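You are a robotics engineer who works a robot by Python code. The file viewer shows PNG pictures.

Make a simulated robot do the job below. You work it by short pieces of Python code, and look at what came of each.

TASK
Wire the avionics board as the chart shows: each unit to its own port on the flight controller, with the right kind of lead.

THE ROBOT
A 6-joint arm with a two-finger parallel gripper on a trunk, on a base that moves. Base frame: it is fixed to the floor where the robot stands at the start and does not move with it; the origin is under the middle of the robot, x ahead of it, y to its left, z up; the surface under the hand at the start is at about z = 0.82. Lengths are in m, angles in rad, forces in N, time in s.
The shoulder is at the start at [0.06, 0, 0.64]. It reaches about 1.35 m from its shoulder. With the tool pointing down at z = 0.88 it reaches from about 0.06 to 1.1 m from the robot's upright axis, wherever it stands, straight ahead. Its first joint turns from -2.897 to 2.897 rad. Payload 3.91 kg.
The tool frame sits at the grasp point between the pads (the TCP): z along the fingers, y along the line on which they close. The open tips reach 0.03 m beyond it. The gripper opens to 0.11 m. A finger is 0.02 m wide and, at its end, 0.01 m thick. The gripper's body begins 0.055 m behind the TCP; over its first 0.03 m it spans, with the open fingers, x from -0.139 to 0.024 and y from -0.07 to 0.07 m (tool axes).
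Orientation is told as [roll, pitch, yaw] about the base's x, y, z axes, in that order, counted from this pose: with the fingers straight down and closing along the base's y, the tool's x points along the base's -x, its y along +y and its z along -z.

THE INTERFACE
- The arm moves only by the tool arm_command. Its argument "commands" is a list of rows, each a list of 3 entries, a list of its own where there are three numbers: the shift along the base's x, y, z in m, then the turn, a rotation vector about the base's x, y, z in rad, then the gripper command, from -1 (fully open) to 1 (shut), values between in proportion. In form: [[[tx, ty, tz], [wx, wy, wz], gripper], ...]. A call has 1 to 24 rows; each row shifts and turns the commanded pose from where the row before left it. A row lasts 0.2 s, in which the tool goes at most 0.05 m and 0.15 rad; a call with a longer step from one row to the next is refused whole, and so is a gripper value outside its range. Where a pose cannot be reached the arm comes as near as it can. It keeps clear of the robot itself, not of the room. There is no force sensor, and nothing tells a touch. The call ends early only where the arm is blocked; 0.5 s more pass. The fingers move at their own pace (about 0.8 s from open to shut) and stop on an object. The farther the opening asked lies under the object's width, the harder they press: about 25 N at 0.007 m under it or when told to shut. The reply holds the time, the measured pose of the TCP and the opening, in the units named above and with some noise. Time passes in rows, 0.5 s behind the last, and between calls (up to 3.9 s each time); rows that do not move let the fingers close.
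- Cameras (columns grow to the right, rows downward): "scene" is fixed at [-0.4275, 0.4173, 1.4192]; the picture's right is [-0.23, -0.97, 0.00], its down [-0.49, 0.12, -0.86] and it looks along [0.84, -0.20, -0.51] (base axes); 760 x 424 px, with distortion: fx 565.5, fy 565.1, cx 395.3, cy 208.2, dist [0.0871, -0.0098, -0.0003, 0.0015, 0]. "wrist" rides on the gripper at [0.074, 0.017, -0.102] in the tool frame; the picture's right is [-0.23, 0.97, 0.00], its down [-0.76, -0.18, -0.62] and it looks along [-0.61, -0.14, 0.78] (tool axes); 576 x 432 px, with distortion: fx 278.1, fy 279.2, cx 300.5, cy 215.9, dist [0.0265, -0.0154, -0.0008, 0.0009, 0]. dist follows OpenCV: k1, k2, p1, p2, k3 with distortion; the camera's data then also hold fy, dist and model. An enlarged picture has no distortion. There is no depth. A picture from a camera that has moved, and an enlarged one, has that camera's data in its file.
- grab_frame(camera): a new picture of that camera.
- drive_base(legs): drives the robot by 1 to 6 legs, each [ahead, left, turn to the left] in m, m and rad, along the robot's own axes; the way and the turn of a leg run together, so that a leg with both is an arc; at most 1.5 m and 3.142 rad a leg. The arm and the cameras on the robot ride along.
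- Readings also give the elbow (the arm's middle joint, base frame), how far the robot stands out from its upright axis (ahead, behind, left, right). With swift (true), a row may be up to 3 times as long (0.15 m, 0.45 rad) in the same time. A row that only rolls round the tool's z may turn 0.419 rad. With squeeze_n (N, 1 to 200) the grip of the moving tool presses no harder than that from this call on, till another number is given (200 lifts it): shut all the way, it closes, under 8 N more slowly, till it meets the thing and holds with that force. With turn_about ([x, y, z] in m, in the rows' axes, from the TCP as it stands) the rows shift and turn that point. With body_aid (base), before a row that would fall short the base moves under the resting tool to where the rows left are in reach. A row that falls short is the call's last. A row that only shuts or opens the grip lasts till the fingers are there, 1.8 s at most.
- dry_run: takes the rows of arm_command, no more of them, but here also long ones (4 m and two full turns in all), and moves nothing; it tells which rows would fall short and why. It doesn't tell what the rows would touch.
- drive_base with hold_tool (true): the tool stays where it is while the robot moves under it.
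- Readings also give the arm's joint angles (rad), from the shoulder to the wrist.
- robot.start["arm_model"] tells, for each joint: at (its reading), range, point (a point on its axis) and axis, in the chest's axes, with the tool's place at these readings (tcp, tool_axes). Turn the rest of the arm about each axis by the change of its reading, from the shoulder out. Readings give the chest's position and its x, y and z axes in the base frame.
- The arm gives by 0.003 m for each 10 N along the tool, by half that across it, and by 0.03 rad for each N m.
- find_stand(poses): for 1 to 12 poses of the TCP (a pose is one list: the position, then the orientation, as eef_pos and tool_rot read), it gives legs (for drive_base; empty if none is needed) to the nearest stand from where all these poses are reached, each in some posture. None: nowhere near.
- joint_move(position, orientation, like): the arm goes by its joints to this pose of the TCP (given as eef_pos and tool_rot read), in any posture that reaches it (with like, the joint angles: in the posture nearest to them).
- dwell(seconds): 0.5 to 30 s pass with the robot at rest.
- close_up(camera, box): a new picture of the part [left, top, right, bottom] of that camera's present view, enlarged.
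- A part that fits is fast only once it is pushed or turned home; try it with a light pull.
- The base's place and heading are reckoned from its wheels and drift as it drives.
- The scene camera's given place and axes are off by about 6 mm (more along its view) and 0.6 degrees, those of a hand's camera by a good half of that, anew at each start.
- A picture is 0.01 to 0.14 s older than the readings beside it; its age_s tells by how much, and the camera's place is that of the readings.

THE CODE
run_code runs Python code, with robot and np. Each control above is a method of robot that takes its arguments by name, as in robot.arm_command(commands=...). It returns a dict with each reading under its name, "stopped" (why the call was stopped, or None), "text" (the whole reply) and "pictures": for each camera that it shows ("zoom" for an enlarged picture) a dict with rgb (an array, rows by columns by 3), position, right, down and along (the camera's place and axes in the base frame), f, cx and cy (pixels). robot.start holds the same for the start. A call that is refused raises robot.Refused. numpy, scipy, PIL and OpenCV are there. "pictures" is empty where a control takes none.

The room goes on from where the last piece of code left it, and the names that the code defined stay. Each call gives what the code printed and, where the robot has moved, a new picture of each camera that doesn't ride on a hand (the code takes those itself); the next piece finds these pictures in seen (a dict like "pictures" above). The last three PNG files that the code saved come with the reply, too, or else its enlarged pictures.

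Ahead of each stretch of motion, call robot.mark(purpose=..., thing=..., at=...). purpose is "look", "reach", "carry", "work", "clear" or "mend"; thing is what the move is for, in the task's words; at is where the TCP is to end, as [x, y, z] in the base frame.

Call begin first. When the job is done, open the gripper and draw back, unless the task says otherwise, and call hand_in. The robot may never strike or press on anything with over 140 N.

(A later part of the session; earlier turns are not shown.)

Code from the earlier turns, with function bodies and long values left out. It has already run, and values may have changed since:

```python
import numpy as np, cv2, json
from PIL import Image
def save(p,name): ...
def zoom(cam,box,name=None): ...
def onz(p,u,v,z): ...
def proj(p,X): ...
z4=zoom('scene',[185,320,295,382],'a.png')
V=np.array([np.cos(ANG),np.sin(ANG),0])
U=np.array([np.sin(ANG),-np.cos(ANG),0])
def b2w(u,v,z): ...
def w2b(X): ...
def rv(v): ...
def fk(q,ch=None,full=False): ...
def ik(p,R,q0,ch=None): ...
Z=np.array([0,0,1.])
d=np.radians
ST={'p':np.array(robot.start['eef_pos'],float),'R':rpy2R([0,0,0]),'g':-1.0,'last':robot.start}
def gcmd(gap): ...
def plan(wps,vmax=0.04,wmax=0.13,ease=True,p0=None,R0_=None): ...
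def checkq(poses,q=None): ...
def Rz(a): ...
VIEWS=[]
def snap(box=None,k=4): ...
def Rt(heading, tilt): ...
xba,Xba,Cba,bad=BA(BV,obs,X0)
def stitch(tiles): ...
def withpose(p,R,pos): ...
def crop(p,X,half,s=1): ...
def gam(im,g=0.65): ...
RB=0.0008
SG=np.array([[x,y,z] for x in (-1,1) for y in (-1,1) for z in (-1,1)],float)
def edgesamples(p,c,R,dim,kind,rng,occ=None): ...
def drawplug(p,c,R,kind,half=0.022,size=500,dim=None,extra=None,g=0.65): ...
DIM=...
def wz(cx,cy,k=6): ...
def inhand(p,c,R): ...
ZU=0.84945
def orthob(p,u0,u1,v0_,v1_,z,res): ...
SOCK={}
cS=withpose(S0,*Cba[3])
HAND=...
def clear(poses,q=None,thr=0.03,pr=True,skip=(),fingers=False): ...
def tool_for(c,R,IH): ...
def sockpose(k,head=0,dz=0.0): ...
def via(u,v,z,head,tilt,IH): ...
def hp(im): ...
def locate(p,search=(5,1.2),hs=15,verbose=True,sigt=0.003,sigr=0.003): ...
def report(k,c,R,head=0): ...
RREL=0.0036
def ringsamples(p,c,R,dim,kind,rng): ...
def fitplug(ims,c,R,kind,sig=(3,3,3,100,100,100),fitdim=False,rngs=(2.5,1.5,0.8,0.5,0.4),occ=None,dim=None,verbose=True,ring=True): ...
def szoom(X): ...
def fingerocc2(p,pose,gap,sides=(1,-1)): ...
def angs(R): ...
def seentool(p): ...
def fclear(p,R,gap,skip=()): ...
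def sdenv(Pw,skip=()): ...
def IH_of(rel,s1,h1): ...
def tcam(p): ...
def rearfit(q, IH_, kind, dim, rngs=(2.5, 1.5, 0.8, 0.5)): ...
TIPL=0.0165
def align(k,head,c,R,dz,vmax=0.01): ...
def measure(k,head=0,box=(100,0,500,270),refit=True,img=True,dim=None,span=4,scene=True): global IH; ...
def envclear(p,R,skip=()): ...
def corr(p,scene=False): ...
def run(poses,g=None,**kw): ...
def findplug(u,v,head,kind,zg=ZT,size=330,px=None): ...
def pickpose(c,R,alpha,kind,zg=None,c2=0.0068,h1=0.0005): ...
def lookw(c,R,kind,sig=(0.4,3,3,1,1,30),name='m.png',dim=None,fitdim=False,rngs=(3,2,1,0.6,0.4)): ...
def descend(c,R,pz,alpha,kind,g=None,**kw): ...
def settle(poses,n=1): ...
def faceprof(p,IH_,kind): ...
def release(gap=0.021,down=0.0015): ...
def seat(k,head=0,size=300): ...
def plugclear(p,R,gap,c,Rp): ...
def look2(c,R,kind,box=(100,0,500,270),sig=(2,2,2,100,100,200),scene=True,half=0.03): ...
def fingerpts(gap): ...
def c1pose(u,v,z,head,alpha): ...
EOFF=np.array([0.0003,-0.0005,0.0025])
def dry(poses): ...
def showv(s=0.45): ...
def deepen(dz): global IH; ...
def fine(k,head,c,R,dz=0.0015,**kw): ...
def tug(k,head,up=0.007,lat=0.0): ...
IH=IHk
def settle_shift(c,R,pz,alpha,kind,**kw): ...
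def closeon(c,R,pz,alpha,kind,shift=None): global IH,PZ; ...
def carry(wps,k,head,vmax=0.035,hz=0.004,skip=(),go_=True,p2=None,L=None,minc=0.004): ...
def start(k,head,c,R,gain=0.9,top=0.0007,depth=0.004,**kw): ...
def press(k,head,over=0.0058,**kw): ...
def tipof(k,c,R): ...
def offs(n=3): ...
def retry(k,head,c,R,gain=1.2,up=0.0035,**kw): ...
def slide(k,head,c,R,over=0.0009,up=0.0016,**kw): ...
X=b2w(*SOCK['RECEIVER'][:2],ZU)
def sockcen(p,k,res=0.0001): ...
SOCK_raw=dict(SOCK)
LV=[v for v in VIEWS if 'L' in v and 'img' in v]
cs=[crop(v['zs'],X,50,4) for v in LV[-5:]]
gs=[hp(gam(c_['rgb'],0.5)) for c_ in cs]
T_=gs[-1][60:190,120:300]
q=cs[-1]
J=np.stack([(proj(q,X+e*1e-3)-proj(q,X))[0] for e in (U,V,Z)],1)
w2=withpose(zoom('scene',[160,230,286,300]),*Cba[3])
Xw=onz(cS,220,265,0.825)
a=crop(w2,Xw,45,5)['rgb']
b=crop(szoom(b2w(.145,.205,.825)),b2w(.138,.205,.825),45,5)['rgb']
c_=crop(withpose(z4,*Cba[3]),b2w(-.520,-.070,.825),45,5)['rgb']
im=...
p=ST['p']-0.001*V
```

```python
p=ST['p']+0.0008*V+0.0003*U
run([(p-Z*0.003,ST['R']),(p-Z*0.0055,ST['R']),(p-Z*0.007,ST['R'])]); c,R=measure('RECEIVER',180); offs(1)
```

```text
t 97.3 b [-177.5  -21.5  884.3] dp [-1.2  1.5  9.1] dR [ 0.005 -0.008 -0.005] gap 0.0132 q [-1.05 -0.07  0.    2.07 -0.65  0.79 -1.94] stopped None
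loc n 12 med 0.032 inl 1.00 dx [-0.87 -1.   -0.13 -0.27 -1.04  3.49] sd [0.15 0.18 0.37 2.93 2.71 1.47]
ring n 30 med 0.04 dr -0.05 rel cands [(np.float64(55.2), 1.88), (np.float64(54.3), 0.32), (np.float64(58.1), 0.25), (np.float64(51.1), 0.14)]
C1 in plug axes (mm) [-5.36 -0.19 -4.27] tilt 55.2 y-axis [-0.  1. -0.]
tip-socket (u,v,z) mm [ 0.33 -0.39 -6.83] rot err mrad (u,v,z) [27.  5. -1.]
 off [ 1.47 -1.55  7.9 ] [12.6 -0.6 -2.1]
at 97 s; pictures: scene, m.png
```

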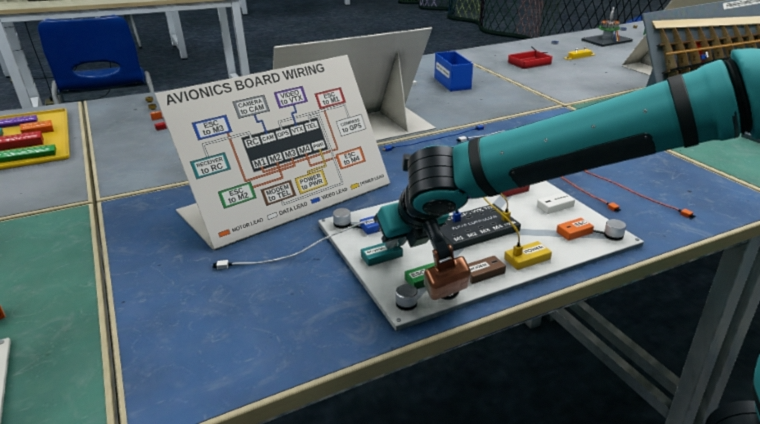

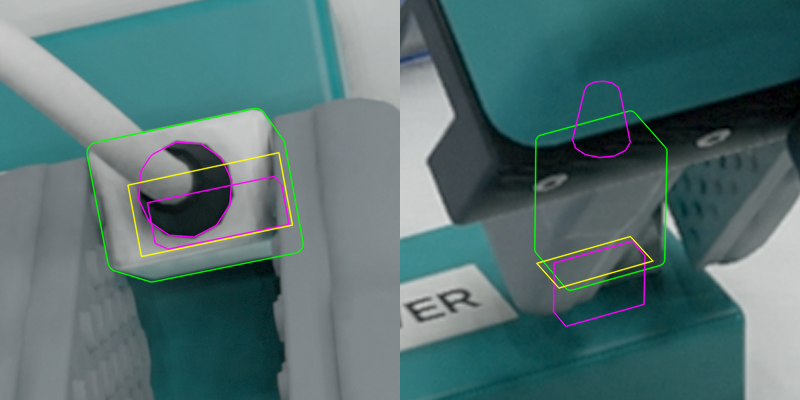

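```python
run([(ST['p']-Z*0.0012,ST['R'])]*2); c,R=measure('RECEIVER',180,refit=False,img=False); offs(1)
c,R=tug('RECEIVER',180,0.0105,0.0008); offs(1)
Xw=onz(cS,221,265,0.8245); cW2,RW2,im=findplug(0,0,72,'data',px=(221,265)); Image.fromarray(im).save('a.png')
```

```text
t 97.8 b [-177.4  -21.5  884.2] dp [-1.2  1.4 10.2] dR [ 0.005 -0.008 -0.005] gap 0.0132 q [-1.05 -0.07  0.    2.07 -0.65  0.78 -1.94] stopped None
loc n 12 med 0.030 inl 1.00 dx [-0.87 -0.98 -0.12 -0.29 -1.04  3.26] sd [0.15 0.18 0.37 2.93 2.71 1.47]
C1 in plug axes (mm) [-5.36 -0.19 -4.27] tilt 55.2 y-axis [-0.  1. -0.]
tip-socket (u,v,z) mm [ 0.34 -0.37 -6.91] rot err mrad (u,v,z) [28.  6. -1.]
 off [ 1.48 -1.53  9.03] [12.9 -0.3 -2.1]
t 98.7 b [-176.   -21.6  884.3] dp [-0.2  0.3 -0.2] dR [0.002 0.01  0.   ] gap 0.0132 q [-1.04 -0.08  0.    2.06 -0.61  0.79 -1.97] stopped None
loc n 12 med 0.019 inl 1.00 dx [-1.12 -0.97 -0.25 -0.29 -0.27  1.16] sd [0.16 0.18 0.36 2.94 2.72 1.44]
C1 in plug axes (mm) [-5.36 -0.19 -4.27] tilt 55.2 y-axis [-0.  1. -0.]
tip-socket (u,v,z) mm [ 0.49 -0.44 -6.47] rot err mrad (u,v,z) [6. 7. 3.]
rose 0.44 pull (mm of arm give) 3.6
 off [ 1.61 -0.72 -1.13] [-8.8  1.2  1.8]
fit n [88] [0] med 0.046 inl 0.96 dx [ -2.47  -0.43  -0.     0.08   0.04 -32.44] sd [ 0.05  0.07  0.01  1.    1.   10.78] dr 0.00 
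data [-456.2  117.4  824.5] [70.1  0.   0. ]
at 99 s; pictures: scene, m.png, a.png
```

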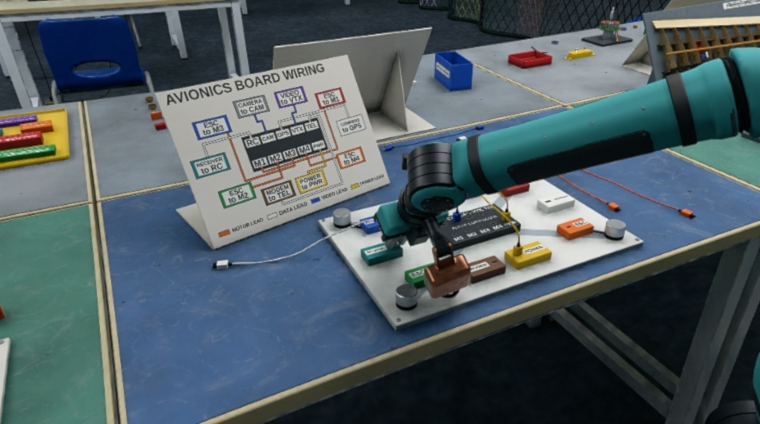

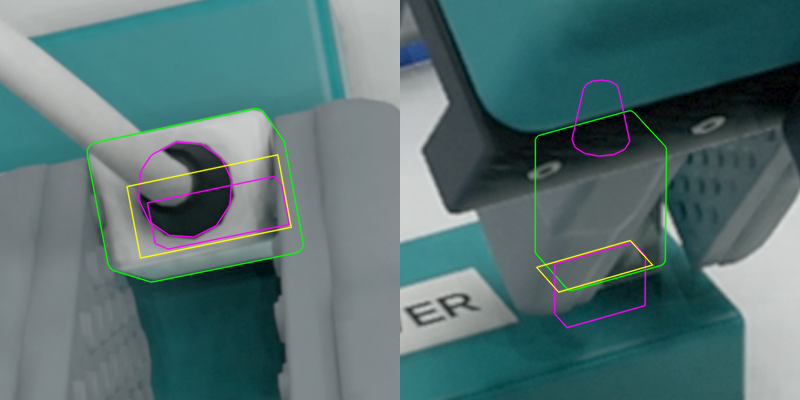

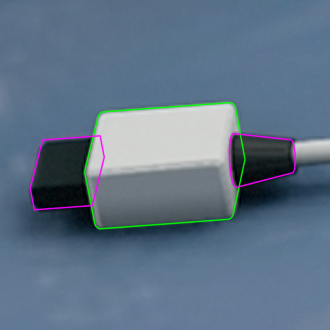

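```python
LV=[v for v in VIEWS if 'L' in v and 'img' in v]
X=b2w(*SOCK['RECEIVER'][:2],ZU+0.004)
a=[gam(crop(v['zs'],X,32,6)['rgb'],0.5) for v in LV[-2:]]
Image.fromarray(np.hstack(a+[np.abs(a[0].astype(int)-a[1]).clip(0,40).astype(np.uint8)*6])).save('a.png')
for v in LV[-3:]:
    q=tcam(v['pz']); c_,n,med,dr=rearfit(q,IH,'data',DIM['data'],rngs=(0.8,0.5)); print(np.round(c_*1e3,2),round(dr,3),faceprof(v['pz'],(c_,IH[1]),'data'))
b=[gam(crop(tcam(v['pz']),IH[0],110,1.8)['rgb'],0.7) for v in LV[-2:]]
Image.fromarray(np.hstack(b+[np.abs(b[0].astype(int)-b[1]).clip(0,40).astype(np.uint8)*6])).save('b.png')
```

```text
[ 3.43  0.19 31.96] -0.053 {'left': [(4.0, 0.29), (4.45, 0.27), (4.95, 0.16), (5.05, 0.16), (5.2, 0.16), (6.35, 0.86), (6.85, 0.74), (7.3, 0.45)], 'bottom': [(4.95, 2.23)], 'top': [(4.85, 0.46), (6.1, 2.3)]}
[ 3.43  0.18 31.96] -0.051 {'left': [(3.85, 0.43), (4.05, 0.29), (4.5, 0.25), (4.9, 0.17), (5.1, 0.17), (5.2, 0.15), (6.3, 0.83), (6.85, 0.77), (7.3, 0.45), (7.45, 0.34)], 'bottom': [(4.95, 2.28)], 'top': [(4.85, 0.48), (6.1, 2.32)]}
[ 3.44  0.16 31.96] -0.046 {'left': [(3.85, 0.4), (4.2, 0.25), (4.45, 0.24), (4.6, 0.24), (4.95, 0.19), (6.3, 0.84), (6.8, 0.71), (7.3, 0.43)], 'bottom': [(4.95, 2.29)], 'top': [(4.85, 0.41), (6.1, 2.34)]}
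at 99 s; pictures: a.png, b.png
```

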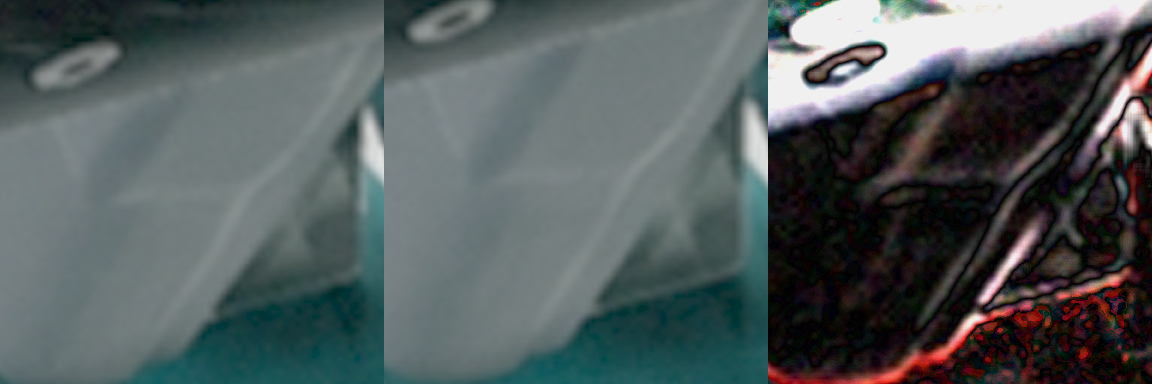

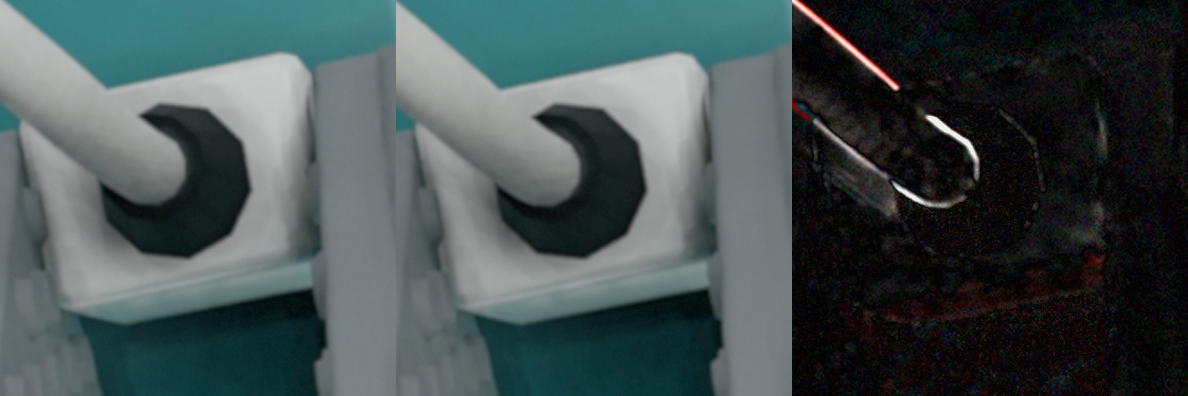

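```python
def about_tip(dp,w):
    arm=ST['R']@(IH[0]+IH[1][:,0]*TIPL); dR=rv(w); return (ST['p']+arm+dp-dR@arm,dR@ST['R'])
run([about_tip((-Z*0.0105+0.0008*V)*s,-0.026*U*s-0.005*V*s) for s in (0.35,0.7,1.0,1.0)])
c,R=measure('RECEIVER',180,refit=False); offs(1); print(faceprof(VIEWS[-1]['pz'],IH,'data')['top'])
```

```text
t 99.6 b [-176.1  -21.4  884. ] dp [-1.8 -0.3  9.4] dR [ 0.01  -0.006  0.004] gap 0.0132 q [-1.04 -0.07  0.    2.06 -0.61  0.79 -1.98] stopped None
loc n 10 med 0.027 inl 1.00 dx [-1.86 -0.94  0.62 -0.11 -0.42  1.26] sd [0.16 0.19 0.4  2.96 2.74 1.63]
C1 in plug axes (mm) [-5.36 -0.19 -4.27] tilt 55.2 y-axis [-0.  1. -0.]
tip-socket (u,v,z) mm [ 0.46 -0.46 -6.99] rot err mrad (u,v,z) [1. 7. 6.]
 off [ 1.59 -1.62  8.95] [12.8  6.   4.3]
[(4.85, 0.41), (6.1, 2.29)]
at 100 s; pictures: scene, m.png
```

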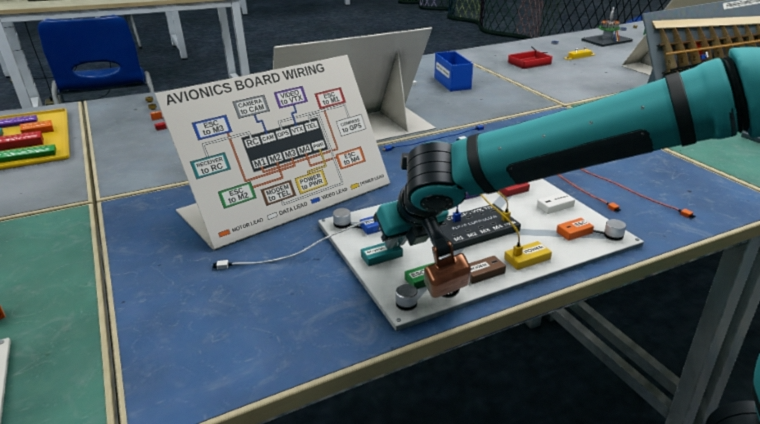

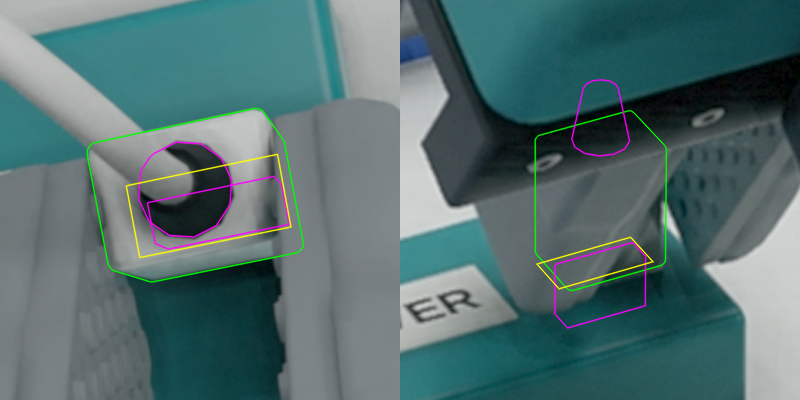

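```python
run([about_tip((-Z*0.0025+0.0003*V)*s,-0.004*U*s) for s in (0.5,1.0,1.0)])
c,R=measure('RECEIVER',180,refit=False); offs(1); print(faceprof(VIEWS[-1]['pz'],IH,'data'))
```

```text
t 100.3 b [-176.1  -21.5  883.9] dp [-2.3 -0.4 11.7] dR [ 0.01  -0.012  0.003] gap 0.0132 q [-1.04 -0.07  0.    2.06 -0.61  0.79 -1.98] stopped None
loc n 10 med 0.031 inl 1.00 dx [-0.88 -1.19  0.31 -0.11 -0.47  1.67] sd [0.16 0.19 0.4  2.96 2.74 1.64]
C1 in plug axes (mm) [-5.36 -0.19 -4.27] tilt 55.2 y-axis [-0.  1. -0.]
tip-socket (u,v,z) mm [ 0.41 -0.44 -7.09] rot err mrad (u,v,z) [3. 5. 4.]
 off [ 1.54 -1.93 11.38] [18.8  4.3  3. ]
{'left': [(3.85, 0.4), (4.3, 0.27), (4.5, 0.23), (4.65, 0.24), (4.9, 0.16), (5.05, 0.2), (5.15, 0.21), (6.35, 0.86), (6.45, 0.82), (6.85, 0.73), (7.3, 0.37), (7.45, 0.33)], 'bottom': [(4.95, 2.29)], 'top': [(4.85, 0.44), (6.1, 2.31)]}
at 100 s; pictures: scene, m.png
```

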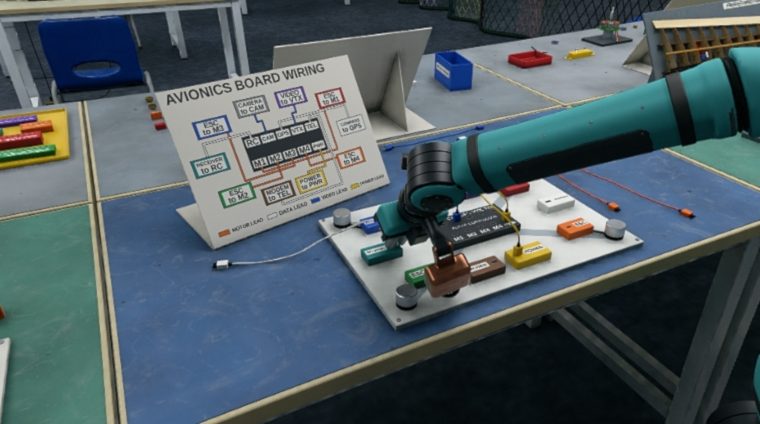

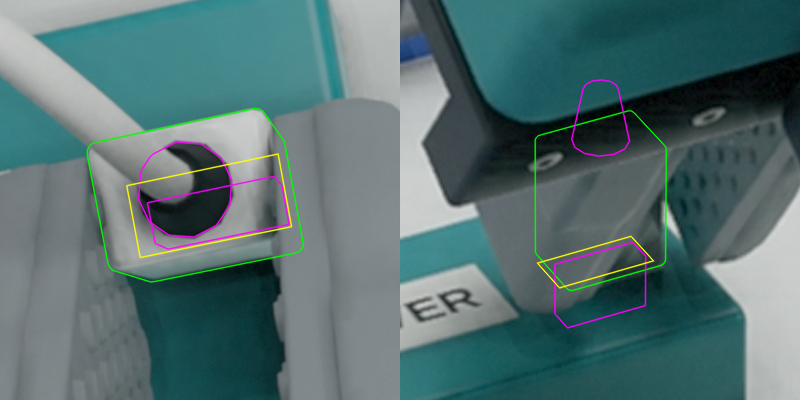

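```python
PLUGGED=['CAM','CAMERA','PWR','POWER','RECEIVER']
robot.mark(purpose='clear',thing='data lead plug in the receiver',at=[float(x) for x in ST['p']-ST['R'][:,2]*0.04])
P_=about_tip(Z*0.0095-0.0012*V,0.016*U); run([about_tip(Z*0.005-0.0006*V,0.008*U),P_,P_],[1,1,gcmd(0.021)])
pg,Rg=pickpose(cW2,RW2,55,'data',c2=0.0063); print(envclear(pg,Rg))
wps=[(ST['p']-ST['R'][:,2]*0.04,ST['R'],0.02),(b2w(-.24,-.04,.97),Rt(150,-5)),(b2w(-.39,.09,.92),Rt(78,48)),(pg+Z*0.03-0.012*RW2[:,0]-EOFF,Rg,0.025),(pg+Z*0.016-0.006*RW2[:,0]-EOFF,Rg,0.01)]
poses=plan(wps); print(len(poses),checkq(poses)[1]); res=clear(poses,fingers=True,skip=('plug_RECEIVER',))
assert min(m for (k,o),(m,n) in res.items() if n>0)>0.004
robot.mark(purpose='reach',thing='other plug of the data lead',at=[float(x) for x in pg])
poses=settle(poses,1); r=run(poses,[gcmd(0.021)]*5+[gcmd(0.027)]*(len(poses)-5))
Image.fromarray(np.hstack([seat('RECEIVER',size=450),seat('CAMERA',-30,size=450)])).save('a.png')
c,R,pz=lookw(cW2,RW2,'data',sig=(2,3,3,1,1,30)); print((seentool(pz)[0]-ST['p'])*1e3)
```

```text
t 101.2 b [-175.6  -21.6  882.4] dp [-0.5 -0.4  1.1] dR [ 0.001  0.004 -0.   ] gap 0.0211 q [-1.04 -0.07  0.    2.06 -0.61  0.8  -1.98] stopped None
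cam/table 8, body/table 37
25 [1.78965112 1.36089743 0.50622319 1.69679319 0.65545603 1.01041806]
clear: fingers/RECEIVER 10@0, fingers/table 14@24, copper/motor0 20@0, cam/table 21@24, copper/board 22@0, fingers/board 28@0 | q [-0.95  0.3   0.    1.75  1.17  0.45 -1.44]
t 107.1 b [-430.2  106.3  863.2] dp [-1.1  1.5  4.3] dR [ 0.001  0.005 -0.004] gap 0.0268 q [-0.95  0.29  0.    1.75  1.16  0.46 -1.42] stopped None
RECEIVER face height -0.14 [ 0.36 -0.  ]
CAMERA face height 0.95 [-0.23  0.15]
fit n [40] [6] med 0.015 inl 0.96 dx [ 1.25 -1.36 -0.86 -0.01  0.06  4.2 ] sd [ 0.91  0.26  0.21  1.    1.   27.44] dr -0.19 
plug [-456.9  119.1  823.6] [70.4  0.   0. ]
C1 in plug axes (mm) [-12.03   1.48  12.19] tilt 54.9 y-axis [0.005 1.    0.003]
[ 0.35181966 -0.06989606  2.33163675]
at 107 s; pictures: scene, a.png, m.png
```

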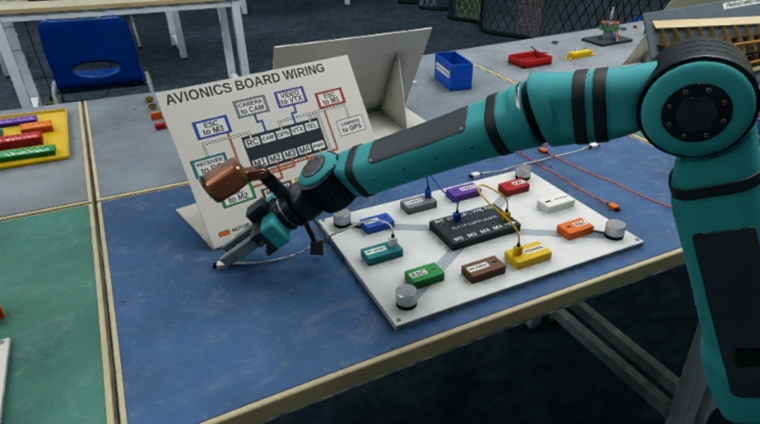

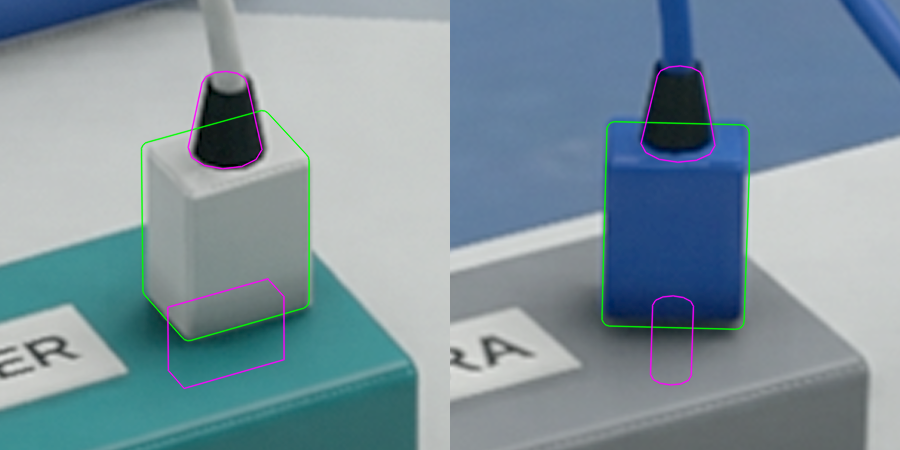

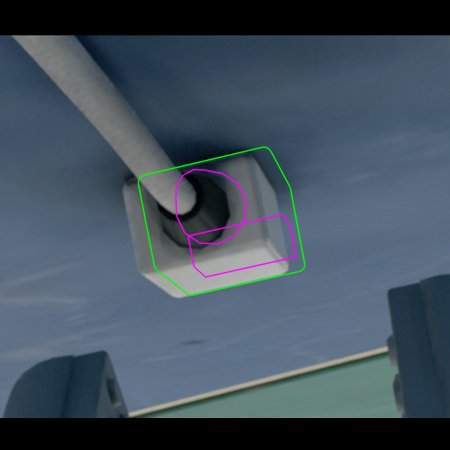

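```python
def score(p,c,R,kind,occ=None):
    E=edgesamples(p,c,R,DIM[kind],kind,0.5,occ); P=c+(SG*(np.array(DIM[kind])/2-RB))@R.T; n=0
    for i,j,s,nn,q,pm in E:
        X=P[i]*(1-s)+P[j]*s; n+=abs(((proj(p,X)[0]-q)@nn+RB*p['f']/((X-p['position'])@p['along']))/pm)<0.2
    for e,nn,q,pm in ringsamples(p,c,R,DIM[kind],kind,0.5):
        n+=2*(abs((proj(p,c+R@(np.array([-.009,0,0])+RREL*e))[0]-q)@nn/pm)<0.2)
    return n
def lookw(c,R,kind,sig=(1.2,3,3,1,1,30),name='m.png',wide=True,new=True):
    if new: v=snap(); u_,v_=proj(corr(v['base']),c)[0]; pz=corr(wz(u_,v_,6)); v['pz']=pz
    pz=VIEWS[-1]['pz']; pose=seentool(pz); occ=fingerocc2(pz,pose,ST['last']['finger_gap'],(1,))
    starts=[(a,b) for a in (0,-.0025,.0025) for b in (0,-.002,.002)] if wide else [(0,0),(.0012,0),(-.0012,0),(0,.0012),(0,-.0012)]; out=[]
    for a,b in starts:
        c2,R2,_=fitplug([pz],c+R@[0,a,b],R,kind,sig=sig,rngs=(1.5,1,0.6,0.4),occ=[occ],verbose=False); out.append((score(pz,c2,R2,kind,occ),c2,R2))
        if out[-1][0]>115: break
    s,c2,R2=max(out,key=lambda a:a[0]); print('scores',[a[0] for a in out],'plug',np.round(w2b(c2)*1000,1),angs(R2)); inhand(pz,c2,R2)
    Image.fromarray(drawplug(pz,c2,R2,kind,half=0.024,size=400)).save(name); return c2,R2,pz
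c,R,pz=lookw(cW2,RW2,'data',new=False)
```

```text
scores [np.int64(38), np.int64(38), np.int64(22), np.int64(126)] plug [-456.2  120.7  823.6] [70.4  0.   0. ]
C1 in plug axes (mm) [-11.92   3.24  12.17] tilt 54.9 y-axis [0.005 1.    0.003]
at 107 s; pictures: m.png
```

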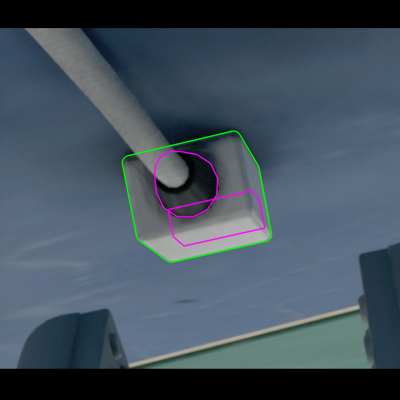

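```python
def take(c,R,pz,alpha,kind,c2=0.0062):
    descend(c,R,pz,alpha,kind,c2=c2,h1=0.0006)
    c,R,pz=lookw(c,R,kind,wide=False)
    sh=settle_shift(c,R,pz,alpha,kind,c2=c2,h1=0.0005); print('shift',np.round(sh*1e3,1))
    assert np.linalg.norm(sh)<0.0035
    sh=sh-(sh@ST['R'][:,1])*ST['R'][:,1]*(abs(sh@ST['R'][:,1])<0.001)
    closeon(c,R,pz,alpha,kind,sh if np.linalg.norm(sh)>0.0009 else None)
take(c,R,pz,55,'data')
zz=zoom('scene',[330,150,540,280],'a.png')
```

```text
t 108.1 b [-435.1  108.9  845.2] dp [-3.6  0.6  2.9] dR [ 0.006  0.007 -0.001] gap 0.0268 q [-0.95  0.32  0.    1.76  1.22  0.45 -1.5 ] stopped None
scores [np.int64(123)] plug [-457.4  119.8  824.3] [70.3  0.   0. ]
C1 in plug axes (mm) [-5.04  0.42 -4.48] tilt 55.3 y-axis [-0.006  1.     0.006]
shift [ 0.4 -0.3  0. ]
t 108.6 b [-433.7  111.   845.2] dp [-1.3 -0.3  2.9] dR [0.007 0.009 0.   ] gap 0.0129 q [-0.94  0.32  0.    1.76  1.22  0.46 -1.5 ] stopped None
ring n 30 med 0.05 dr -0.01 rel cands [(np.float64(55.2), 1.97), (np.float64(49.2), 1.47), (np.float64(47.5), 1.15), (np.float64(58.2), 0.19)]
C1 in plug axes (mm) [-5.09 -0.32 -4.49] tilt 55.2 y-axis [-0.  1. -0.]
at 109 s; pictures: scene, m.png, a.png
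```

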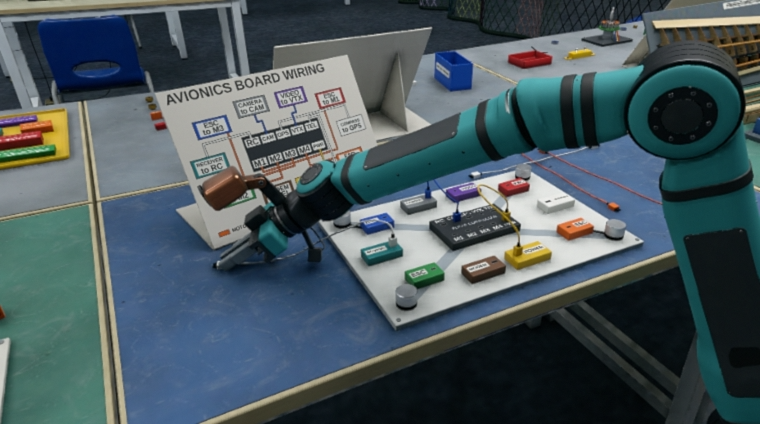

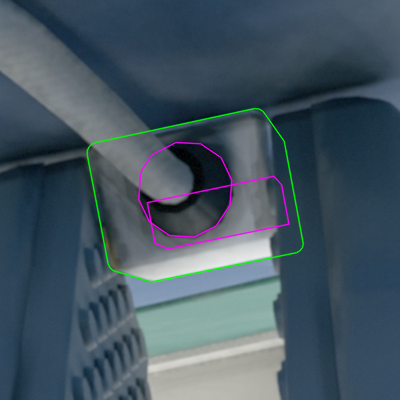

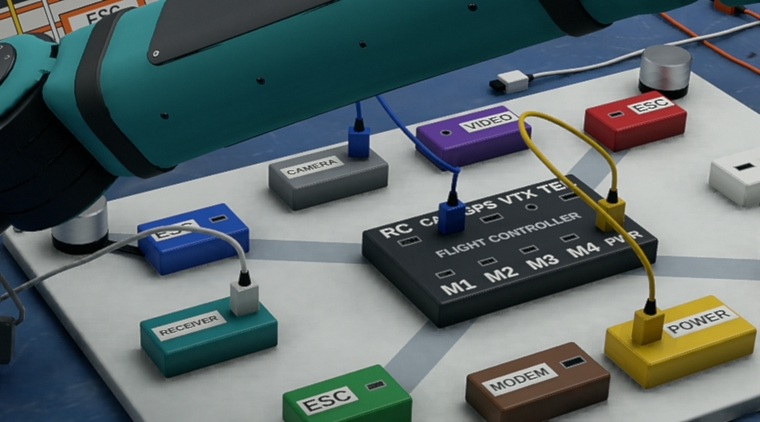

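```python
EOFF=np.array([0.0,-0.0008,0.0018])
pb=carry([via(-.44,.105,.87,70,48,IH),via(-.31,.04,.93,50,10,IH),via(-.16,.02,.935,12,-25,IH),via(-.075,.018,.90,0,-34,IH)],'RC',0,hz=0.004)
c,R=measure('RC',0); offs(1); showv()
zz=zoom('scene',[330,130,540,280],'b.png')
```

```text
21 [1.87 1.66 0.83 1.81 0.18 1.67]
clear: fingers/plug_CAM 2@20, fingers/FC 12@20, fingers/table 15@0, copper/CAMERA 22@20, copper/plug_CAMERA 22@20, copper/board 25@20, cam/table 28@0 | q [-0.61  0.22  0.    1.7   0.22  1.78  0.36]
seated: copper/CAMERA 14, copper/board 15
Traceback (most recent call last):
  File "code103", line 3, in <module>
    pb=carry([via(-.44,.105,.87,70,48,IH),via(-.31,.04,.93,50,10,IH),via(-.16,.02,.935,12,-25,IH),via(-.075,.018,.90,0,-34,IH)],'RC',0,hz=0.004)
  File "code87", line 6, in carry
    assert m.min()>0.03 and min([a for (kk,o),(a,n) in res.items() if n>0]+[1])>minc
           ^^^^^^^^^^^^^^^^^^^^^^^^^^^^^^^^^^^^^^^^^^^^^^^^^^^^^^^^^^^^^^^^^^^^^^^^^
AssertionError
at 109 s; pictures: none, as the robot has not moved
```

```python
ps=tool_for(*sockpose('RC',0),IH); print(fclear(*ps,0.0132),'|',fclear(*ps,0.018))
def clear(poses,q=None,thr=0.03,pr=True,skip=(),fingers=False,gap=None):
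    q=np.array(ST['last']['joint angles'],float) if q is None else np.array(q); res={}; FP=fingerpts(gap or ST['last']['finger_gap'])[::3]
    for n,(p,R) in enumerate(poses):
        q,e=ik(p,R,q); pts=fk(q,full=True)[2]; parts={k:(p+H@R.T,0) for k,H in HAND.items()}
        if fingers: parts['fingers']=(p+FP@R.T,0)
        seg=lambda a,b: a+np.linspace(0,1,25)[:,None]*(b-a)
        parts['upper']=(seg(pts[1],pts[3]),0.075); parts['fore']=(seg(pts[4],pts[5]),0.06); parts['wrist']=(pts[5][None],0.065); parts['flange']=(seg(pts[5],p-0.12*R[:,2]),0.042)
        for k,(P,rad) in parts.items():
            for o,s in sdenv(P,skip).items():
                m=s.min()-rad
                if m<thr and m<res.get((k,o),(9,))[0]: res[k,o]=(m,n)
    if pr: print('clear:',', '.join('%s/%s %.0f@%d'%(k,o,m*1000,n) for (k,o),(m,n) in sorted(res.items(),key=lambda a:a[1][0])[:6]),'| q',np.round(q,2))
    return res
pb=carry([via(-.44,.105,.87,70,48,IH),via(-.31,.04,.93,50,10,IH),via(-.16,.02,.935,12,-25,IH),via(-.075,.018,.90,0,-34,IH)],'RC',0,hz=0.004,minc=0.002)
c,R=measure('RC',0); offs(1); showv()
zz=zoom('scene',[330,130,540,280],'b.png')
```

```text
FC 2.7 plug_CAM 3.9 board 20.8 | plug_CAM 1.5 FC 2.7 board 20.8
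21 [1.87 1.66 0.83 1.81 0.18 1.67]
clear: fingers/plug_CAM 5@20, fingers/FC 12@20, fingers/table 15@0, copper/CAMERA 22@20, copper/plug_CAMERA 22@20, copper/board 25@20 | q [-0.61  0.22  0.    1.7   0.22  1.78  0.36]
seated: copper/CAMERA 14, copper/board 15
t 113.3 b [-54.8  38.7 895.6] dp [-1.4 -1.1  3.4] dR [-0.001 -0.001 -0.008] gap 0.0129 q [-0.61  0.22  0.    1.7   0.22  1.79  0.37] stopped None
loc n 97 med 0.046 inl 0.97 dx [ 0.35 -1.56  0.81 -1.88  0.77  2.7 ] sd [0.11 0.07 0.17 1.28 1.37 0.59]
ring n 30 med 0.05 dr -0.07 rel cands [(np.float64(54.9), 2.1), (np.float64(58.4), 0.15), (np.float64(56.6), 0.09), (np.float64(51.3), 0.05)]
C1 in plug axes (mm) [-5.11 -0.33 -4.48] tilt 54.9 y-axis [-0.  1. -0.]
tip-socket (u,v,z) mm [1.53 0.45 4.82] rot err mrad (u,v,z) [ 5. -4. -2.]
 off [2.3  0.16 2.61] [-0.  -3.5 -1.9]
at 113 s; pictures: scene, m.png, a.png, b.png
```

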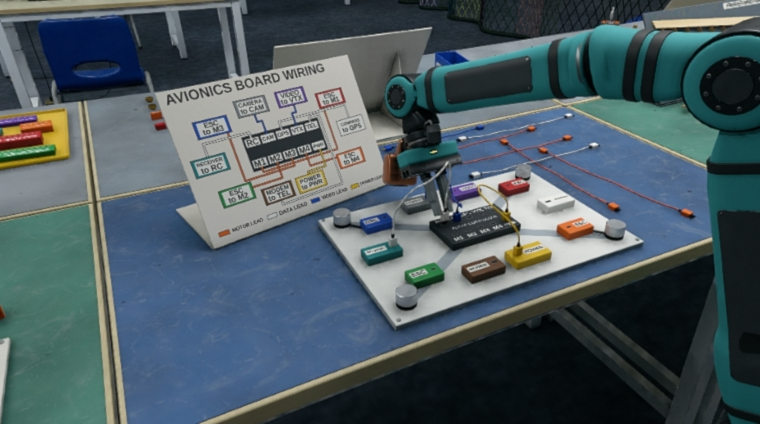

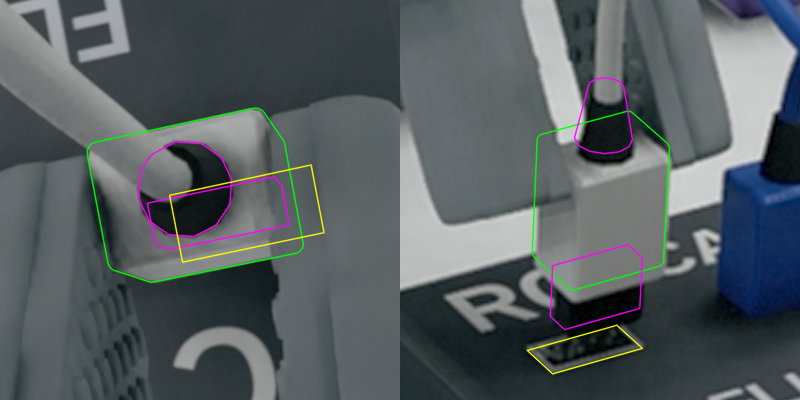

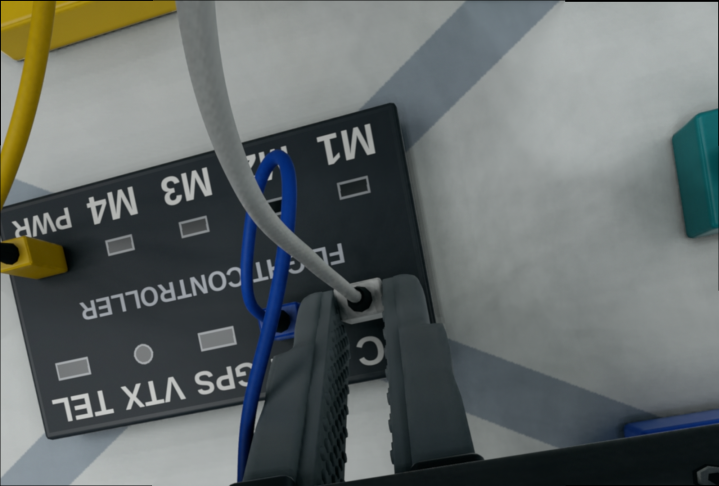

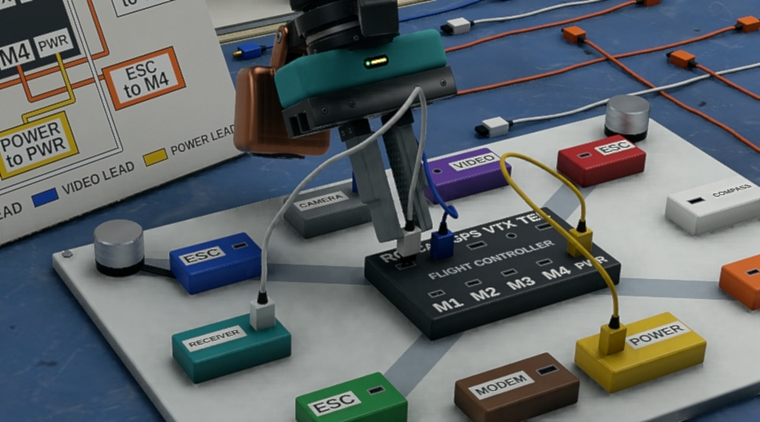

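```python
def loadpose(p,R2,dz,defl,head):
    # commanded pose dz below (p,R2), offset for the arm's give under 'defl' of load
    h=Rz(d(head))@V; arm=R2@(IH[0]+IH[1][:,0]*TIPL); dR=rv(-R2[:,1]*2.3*defl)
    return (p+arm-Z*dz-h*0.16*defl-dR@arm,dR@R2)
def start(k,head,c,R,gain=0.85,top=0.0012,depth=0.0068,**kw):
    p,R2,_=align(k,head,c,R,top); e=(c+R[:,0]*TIPL-b2w(*SOCK[k][:2],ZU))*[1,1,0]; p=p+(1-gain)*e
    robot.mark(purpose='work',thing='push the plug home in '+k,at=[float(x) for x in p-Z*(top+0.0076)])
    ST['ins']=(p,R2,top)
    run([(p+Z*0.0006,R2),(p,R2),loadpose(p,R2,top+0.001,0,head),loadpose(p,R2,top+depth*0.6,0.002,head),loadpose(p,R2,top+depth,0.004,head)]); c,R=measure(k,head,**kw); offs(1); return c,R
def press(k,head,over=0.0075,**kw):
    p,R2,top=ST['ins']; z0=p[2]-ST['p'][2]; z1=top+0.0076+over
    run([loadpose(p,R2,z0+(z1-z0)*s,df,head) for s,df in ((0.35,0.0045),(0.7,0.005),(1.0,over),(1.0,over))]); c,R=measure(k,head,**kw); offs(1); return c,R
c,R=deepen(0.001)
c,R=start('RC',0,c,R)
if tipof('RC',c,R)[2]<-1.5: c,R=press('RC',0)
```

```text
t 114.8 b [-55.7  38.8 886.3] dp [-0.1 -1.2  4.7] dR [ 0.001  0.001 -0.009] gap 0.0129 q [-0.61  0.22  0.    1.71  0.22  1.77  0.36] stopped None
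loc n 97 med 0.046 inl 0.96 dx [-0.32 -1.68  0.34 -1.06 -0.05  2.32] sd [0.1  0.06 0.17 1.32 1.35 0.62]
ring n 30 med 0.04 dr -0.04 rel cands [(np.float64(55.0), 2.15), (np.float64(56.3), 0.17), (np.float64(58.3), 0.16), (np.float64(51.2), 0.05)]
C1 in plug axes (mm) [-6.09 -0.23 -4.39] tilt 55.0 y-axis [-0.  1. -0.]
tip-socket (u,v,z) mm [ 0.17  0.37 -4.89] rot err mrad (u,v,z) [ 5.  4. -4.]
 off [2.23 1.13 4.54] [-2.2  0.2 -5.8]
t 115.8 b [-56.5  38.6 883.7] dp [ 0.3 -0.2 10.2] dR [-0.002  0.006 -0.009] gap 0.0129 q [-0.61  0.22  0.    1.71  0.22  1.77  0.36] stopped None
loc n 97 med 0.043 inl 0.97 dx [-0.28 -1.45 -1.25 -0.5   1.02  2.78] sd [0.09 0.06 0.16 1.3  1.32 0.62]
ring n 30 med 0.05 dr -0.04 rel cands [(np.float64(55.1), 2.56), (np.float64(58.5), 0.24), (np.float64(57.4), 0.17), (np.float64(51.8), 0.07)]
C1 in plug axes (mm) [-6.07 -0.18 -4.35] tilt 55.1 y-axis [-0.  1.  0.]
tip-socket (u,v,z) mm [ 0.07  0.12 -7.41] rot err mrad (u,v,z) [ 3.  1. -2.]
 off [ 2.08  1.57 10.35] [-10.3  -2.4  -3.9]
at 116 s; pictures: scene, m.png
```

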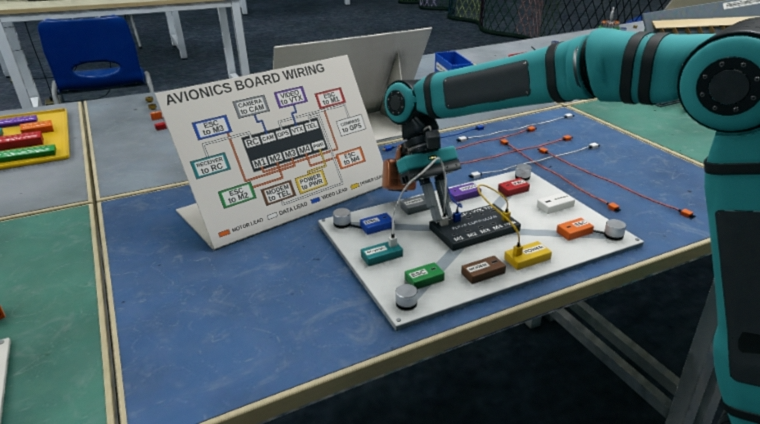

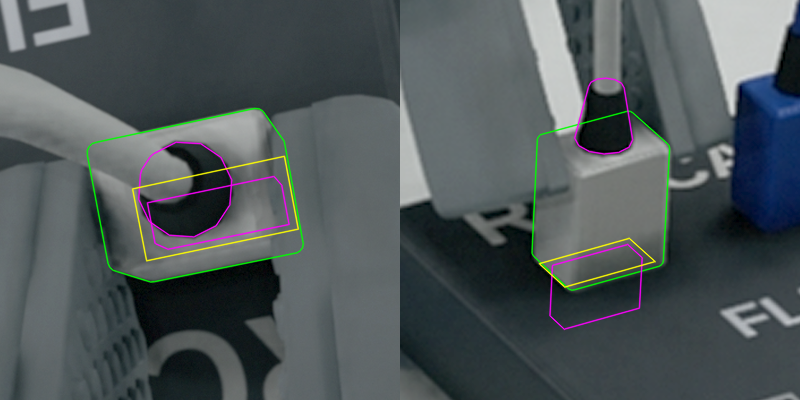

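```python
def tug(k,head,pull=0.0013):
    p,R2,top=ST['ins']; d0=VIEWS[-1]['plug'][0][2]; seat_=-tipof(k,*VIEWS[-1]['plug'])[2]*1e-3; ST['seat']=loadpose(p,R2,top+seat_,0,head)
    run([loadpose(p,R2,top+seat_+0.002,0.002,head),loadpose(p,R2,top+seat_-pull,-pull,head)])
    c,R=measure(k,head,refit=False,box=(150,40,460,270)); print('rose %.2f'%((c[2]-d0)*1e3)); offs(1); return c,R
def letgo(gap=0.021,side=0.0):
    p,R2=ST['seat']; robot.mark(purpose='clear',thing='the seated plug',at=[float(x) for x in p-R2[:,2]*0.04])
    return run([(p-Z*0.0003,R2),(p,R2),(p+side*R2[:,1],R2)] if side else [(p-Z*0.0003,R2),(p,R2)],[1,gcmd(gap),gcmd(gap)][:3 if side else 2])
c,R=tug('RC',0)
PLUGGED.append('RC'); letgo(0.018,0.0005)
IHc=IH_of(55,-0.0052,-0.0045); pc_,Rc_=tool_for(*sockpose('CAMERA',-30,0.001),IHc)
wps=[(ST['p']-ST['R'][:,2]*0.04,ST['R'],0.015),(b2w(-.05,.115,1.0),Rt(-5,-33)),(pc_-Rc_[:,2]*0.11+Z*0.02,Rc_)]
poses=plan(wps); print(checkq(poses)[1]); res=clear(poses,fingers=True,skip=('plug_RC',))
assert min(m for (k,o),(m,n) in res.items())>0.0005
r=run(poses); zz=zoom('scene',[330,130,540,280],'a.png'); save(snap()['base'],'b.png')
Image.fromarray(np.hstack([seat('RC'),seat('CAM'),seat('CAMERA',-30),seat('RECEIVER')])).save('m.png')
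```

```text
t 116.5 b [-56.8  39.  883.7] dp [-1.5 -0.4  1.6] dR [-0.006 -0.006 -0.007] gap 0.0128 q [-0.61  0.22  0.    1.71  0.22  1.77  0.36] stopped None
loc n 75 med 0.050 inl 0.95 dx [ 0.84 -2.35 -0.06 -0.69  0.27  3.82] sd [0.11 0.08 0.19 1.82 1.74 0.8 ]
C1 in plug axes (mm) [-6.07 -0.18 -4.35] tilt 55.1 y-axis [-0.  1.  0.]
tip-socket (u,v,z) mm [ 0.04  0.12 -7.15] rot err mrad (u,v,z) [-4. -2. -1.]
rose 0.27
 off [2.05 0.1  1.56] [ 2.8 -5.5 -2.6]
t 117.4 b [-57.3  38.9 882.9] dp [-1.3 -0.3  2.1] dR [-0.006 -0.006 -0.005] gap 0.0178 q [-0.61  0.22  0.    1.71  0.22  1.77  0.36] stopped None
[2.25343689 1.68359236 0.87238972 2.46102172 0.03243131 2.26074585]
clear: fingers/plug_CAM 4@0, fingers/FC 7@0, copper/CAMERA 20@0, copper/board 20@0, fingers/board 26@0, copper/plug_CAMERA 27@0 | q [-0.4   0.38  0.    1.3   0.4   1.93  0.74]
t 119.9 b [ 11.7 196.4 995. ] dp [-0.4  0.6  1.4] dR [-0.002 -0.005 -0.006] gap 0.0178 q [-0.4   0.37  0.    1.3   0.4   1.93  0.75] stopped None
RC face height 0.12 [ 0.26 -0.02]
CAM face height 0.19 [0.22 0.01]
CAMERA face height 0.97 [0.02 0.01]
RECEIVER face height -0.12 [ 0.34 -0.  ]
at 120 s; pictures: scene, a.png, b.png, m.png
```

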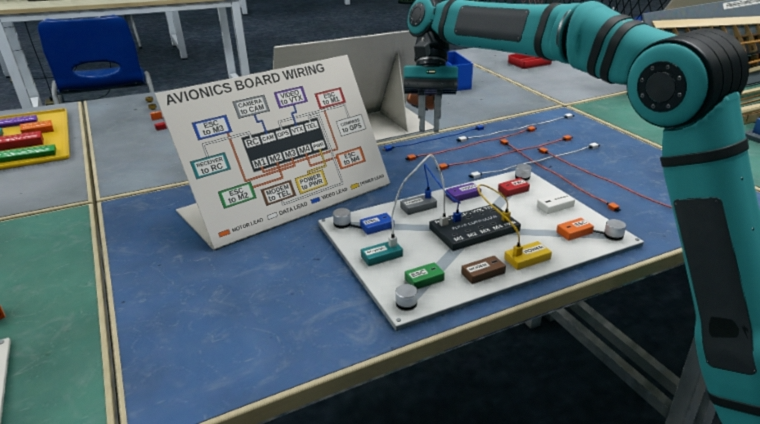

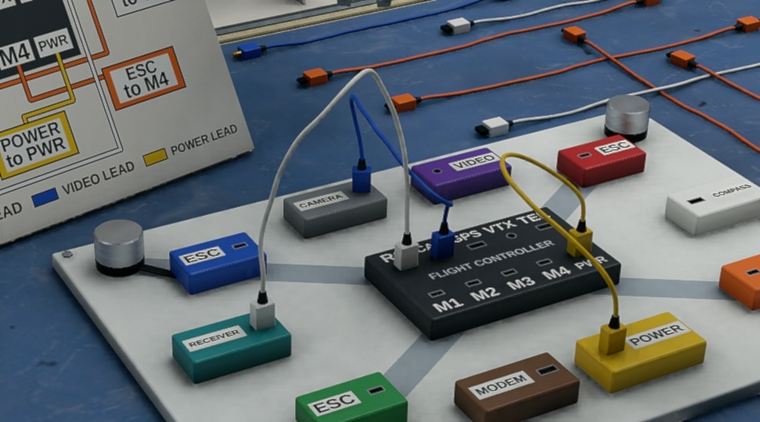

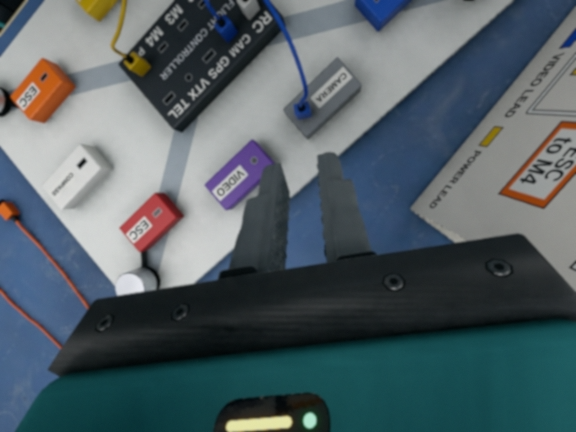

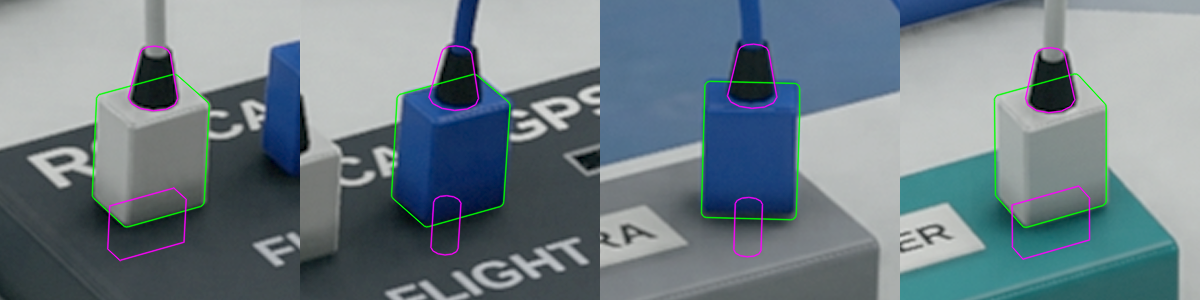

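```python
v=snap([100,0,460,240],4); v['img']=stitch(v['tiles']); v['tiles']=[]; L=locate(corr(v['img'])); v['L']=L; ims=[]
for k,hd in (('CAMERA',-30),('CAM',0)):
    c,R=sockpose(k,hd); pz=withpose(wz(*proj(withpose(v['base'],*L),c)[0]),*L); zs=szoom(c)
    c2,R2,_=fitplug([pz,zs],c,R,'video',sig=(2,1,1,50,20,20),rngs=(1.5,1,0.6,0.4)); report(k,c2,R2,hd)
    ims+=[drawplug(pz,c2,R2,'video',half=0.02,size=300),drawplug(zs,c2,R2,'video',half=0.02,size=300)]
Image.fromarray(np.hstack(ims)).save('m.png'); offs(1)
```

```text
loc n 150 med 0.148 inl 0.86 dx [ 1.03 -2.22  0.01 -0.75  2.29  2.22] sd [0.11 0.15 0.18 0.84 0.59 0.34]
fit n [67, 87] [28, 0] med 0.078 inl 0.82 dx [ -0.8    0.15   0.27 -32.08   7.46  -5.65] sd [0.07 0.04 0.05 8.86 6.97 4.97] dr -0.06 
tip-socket (u,v,z) mm [ 0.03  0.16 -6.69] rot err mrad (u,v,z) [-9. -1. 32.]
fit n [93, 87] [0, 0] med 0.075 inl 0.75 dx [-0.07 -0.38  0.22 -9.11  2.25 15.58] sd [0.06 0.04 0.05 9.53 8.28 5.85] dr 0.00 
tip-socket (u,v,z) mm [ 0.13  0.18 -7.43] rot err mrad (u,v,z) [-2. 16.  9.]
 off [-0.59  1.68  0.77] [ 2.4 -0.1 -2.9]
at 120 s; pictures: m.png
```

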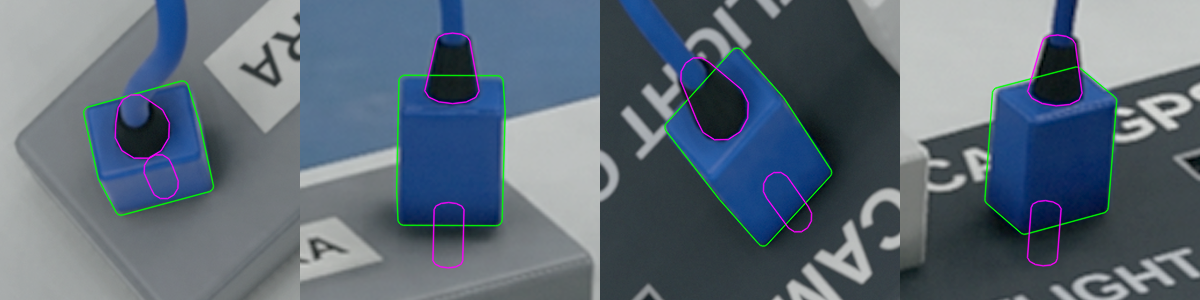

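```python
cC,RC_=sockpose('CAMERA',-28.2,0.0008); pc_,Rc_=tool_for(cC,RC_,IHc); EOFF=0.0006*U+0.001*V+0.0016*Z
robot.mark(purpose='mend',thing='video lead plug in the camera unit: press it fully home',at=[float(x) for x in pc_])
poses=plan([(pc_-Rc_[:,2]*0.04-EOFF,Rc_),(pc_-Rc_[:,2]*0.012-EOFF,Rc_,0.02),(pc_-EOFF,Rc_,0.008)],vmax=0.03); print(checkq(poses)[1]); clear(poses,fingers=True,gap=0.025)
r=run(settle(poses),gcmd(0.025))
v=snap([100,0,500,270],4); v['img']=stitch(v['tiles']); v['tiles']=[]; L=locate(corr(v['img'])); v['L']=L; pz=withpose(wz(300,170,5),*L); inhand(pz,cC,RC_); offs(1)
Image.fromarray(drawplug(pz,cC,RC_,'video',half=0.024,size=400)).save('m.png')
```

```text
[2.40532913 1.6901404  0.9834405  2.46500357 0.10363547 2.27263885]
clear: fingers/CAMERA 2@6, fingers/plug_CAMERA 4@6, fingers/board 20@6, copper/table 25@6, fingers/VIDEO 25@5 | q [-0.46  0.32  0.    1.58  0.39  1.71  0.67]
t 121.7 b [-19.1 139.8 884.5] dp [-1.2 -1.7  2.8] dR [-0.002  0.002 -0.01 ] gap 0.0249 q [-0.46  0.31  0.    1.58  0.39  1.71  0.69] stopped None
loc n 79 med 0.081 inl 0.90 dx [-0.19 -0.91  0.69  0.45  2.55  0.4 ] sd [0.07 0.09 0.15 1.43 1.03 0.51]
C1 in plug axes (mm) [-6.   -1.22 -4.44] tilt 54.8 y-axis [0.004 1.    0.007]
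 off [1.72 0.37 2.4 ] [-5.5 -1.3 -6.9]
at 122 s; pictures: scene, m.png
```

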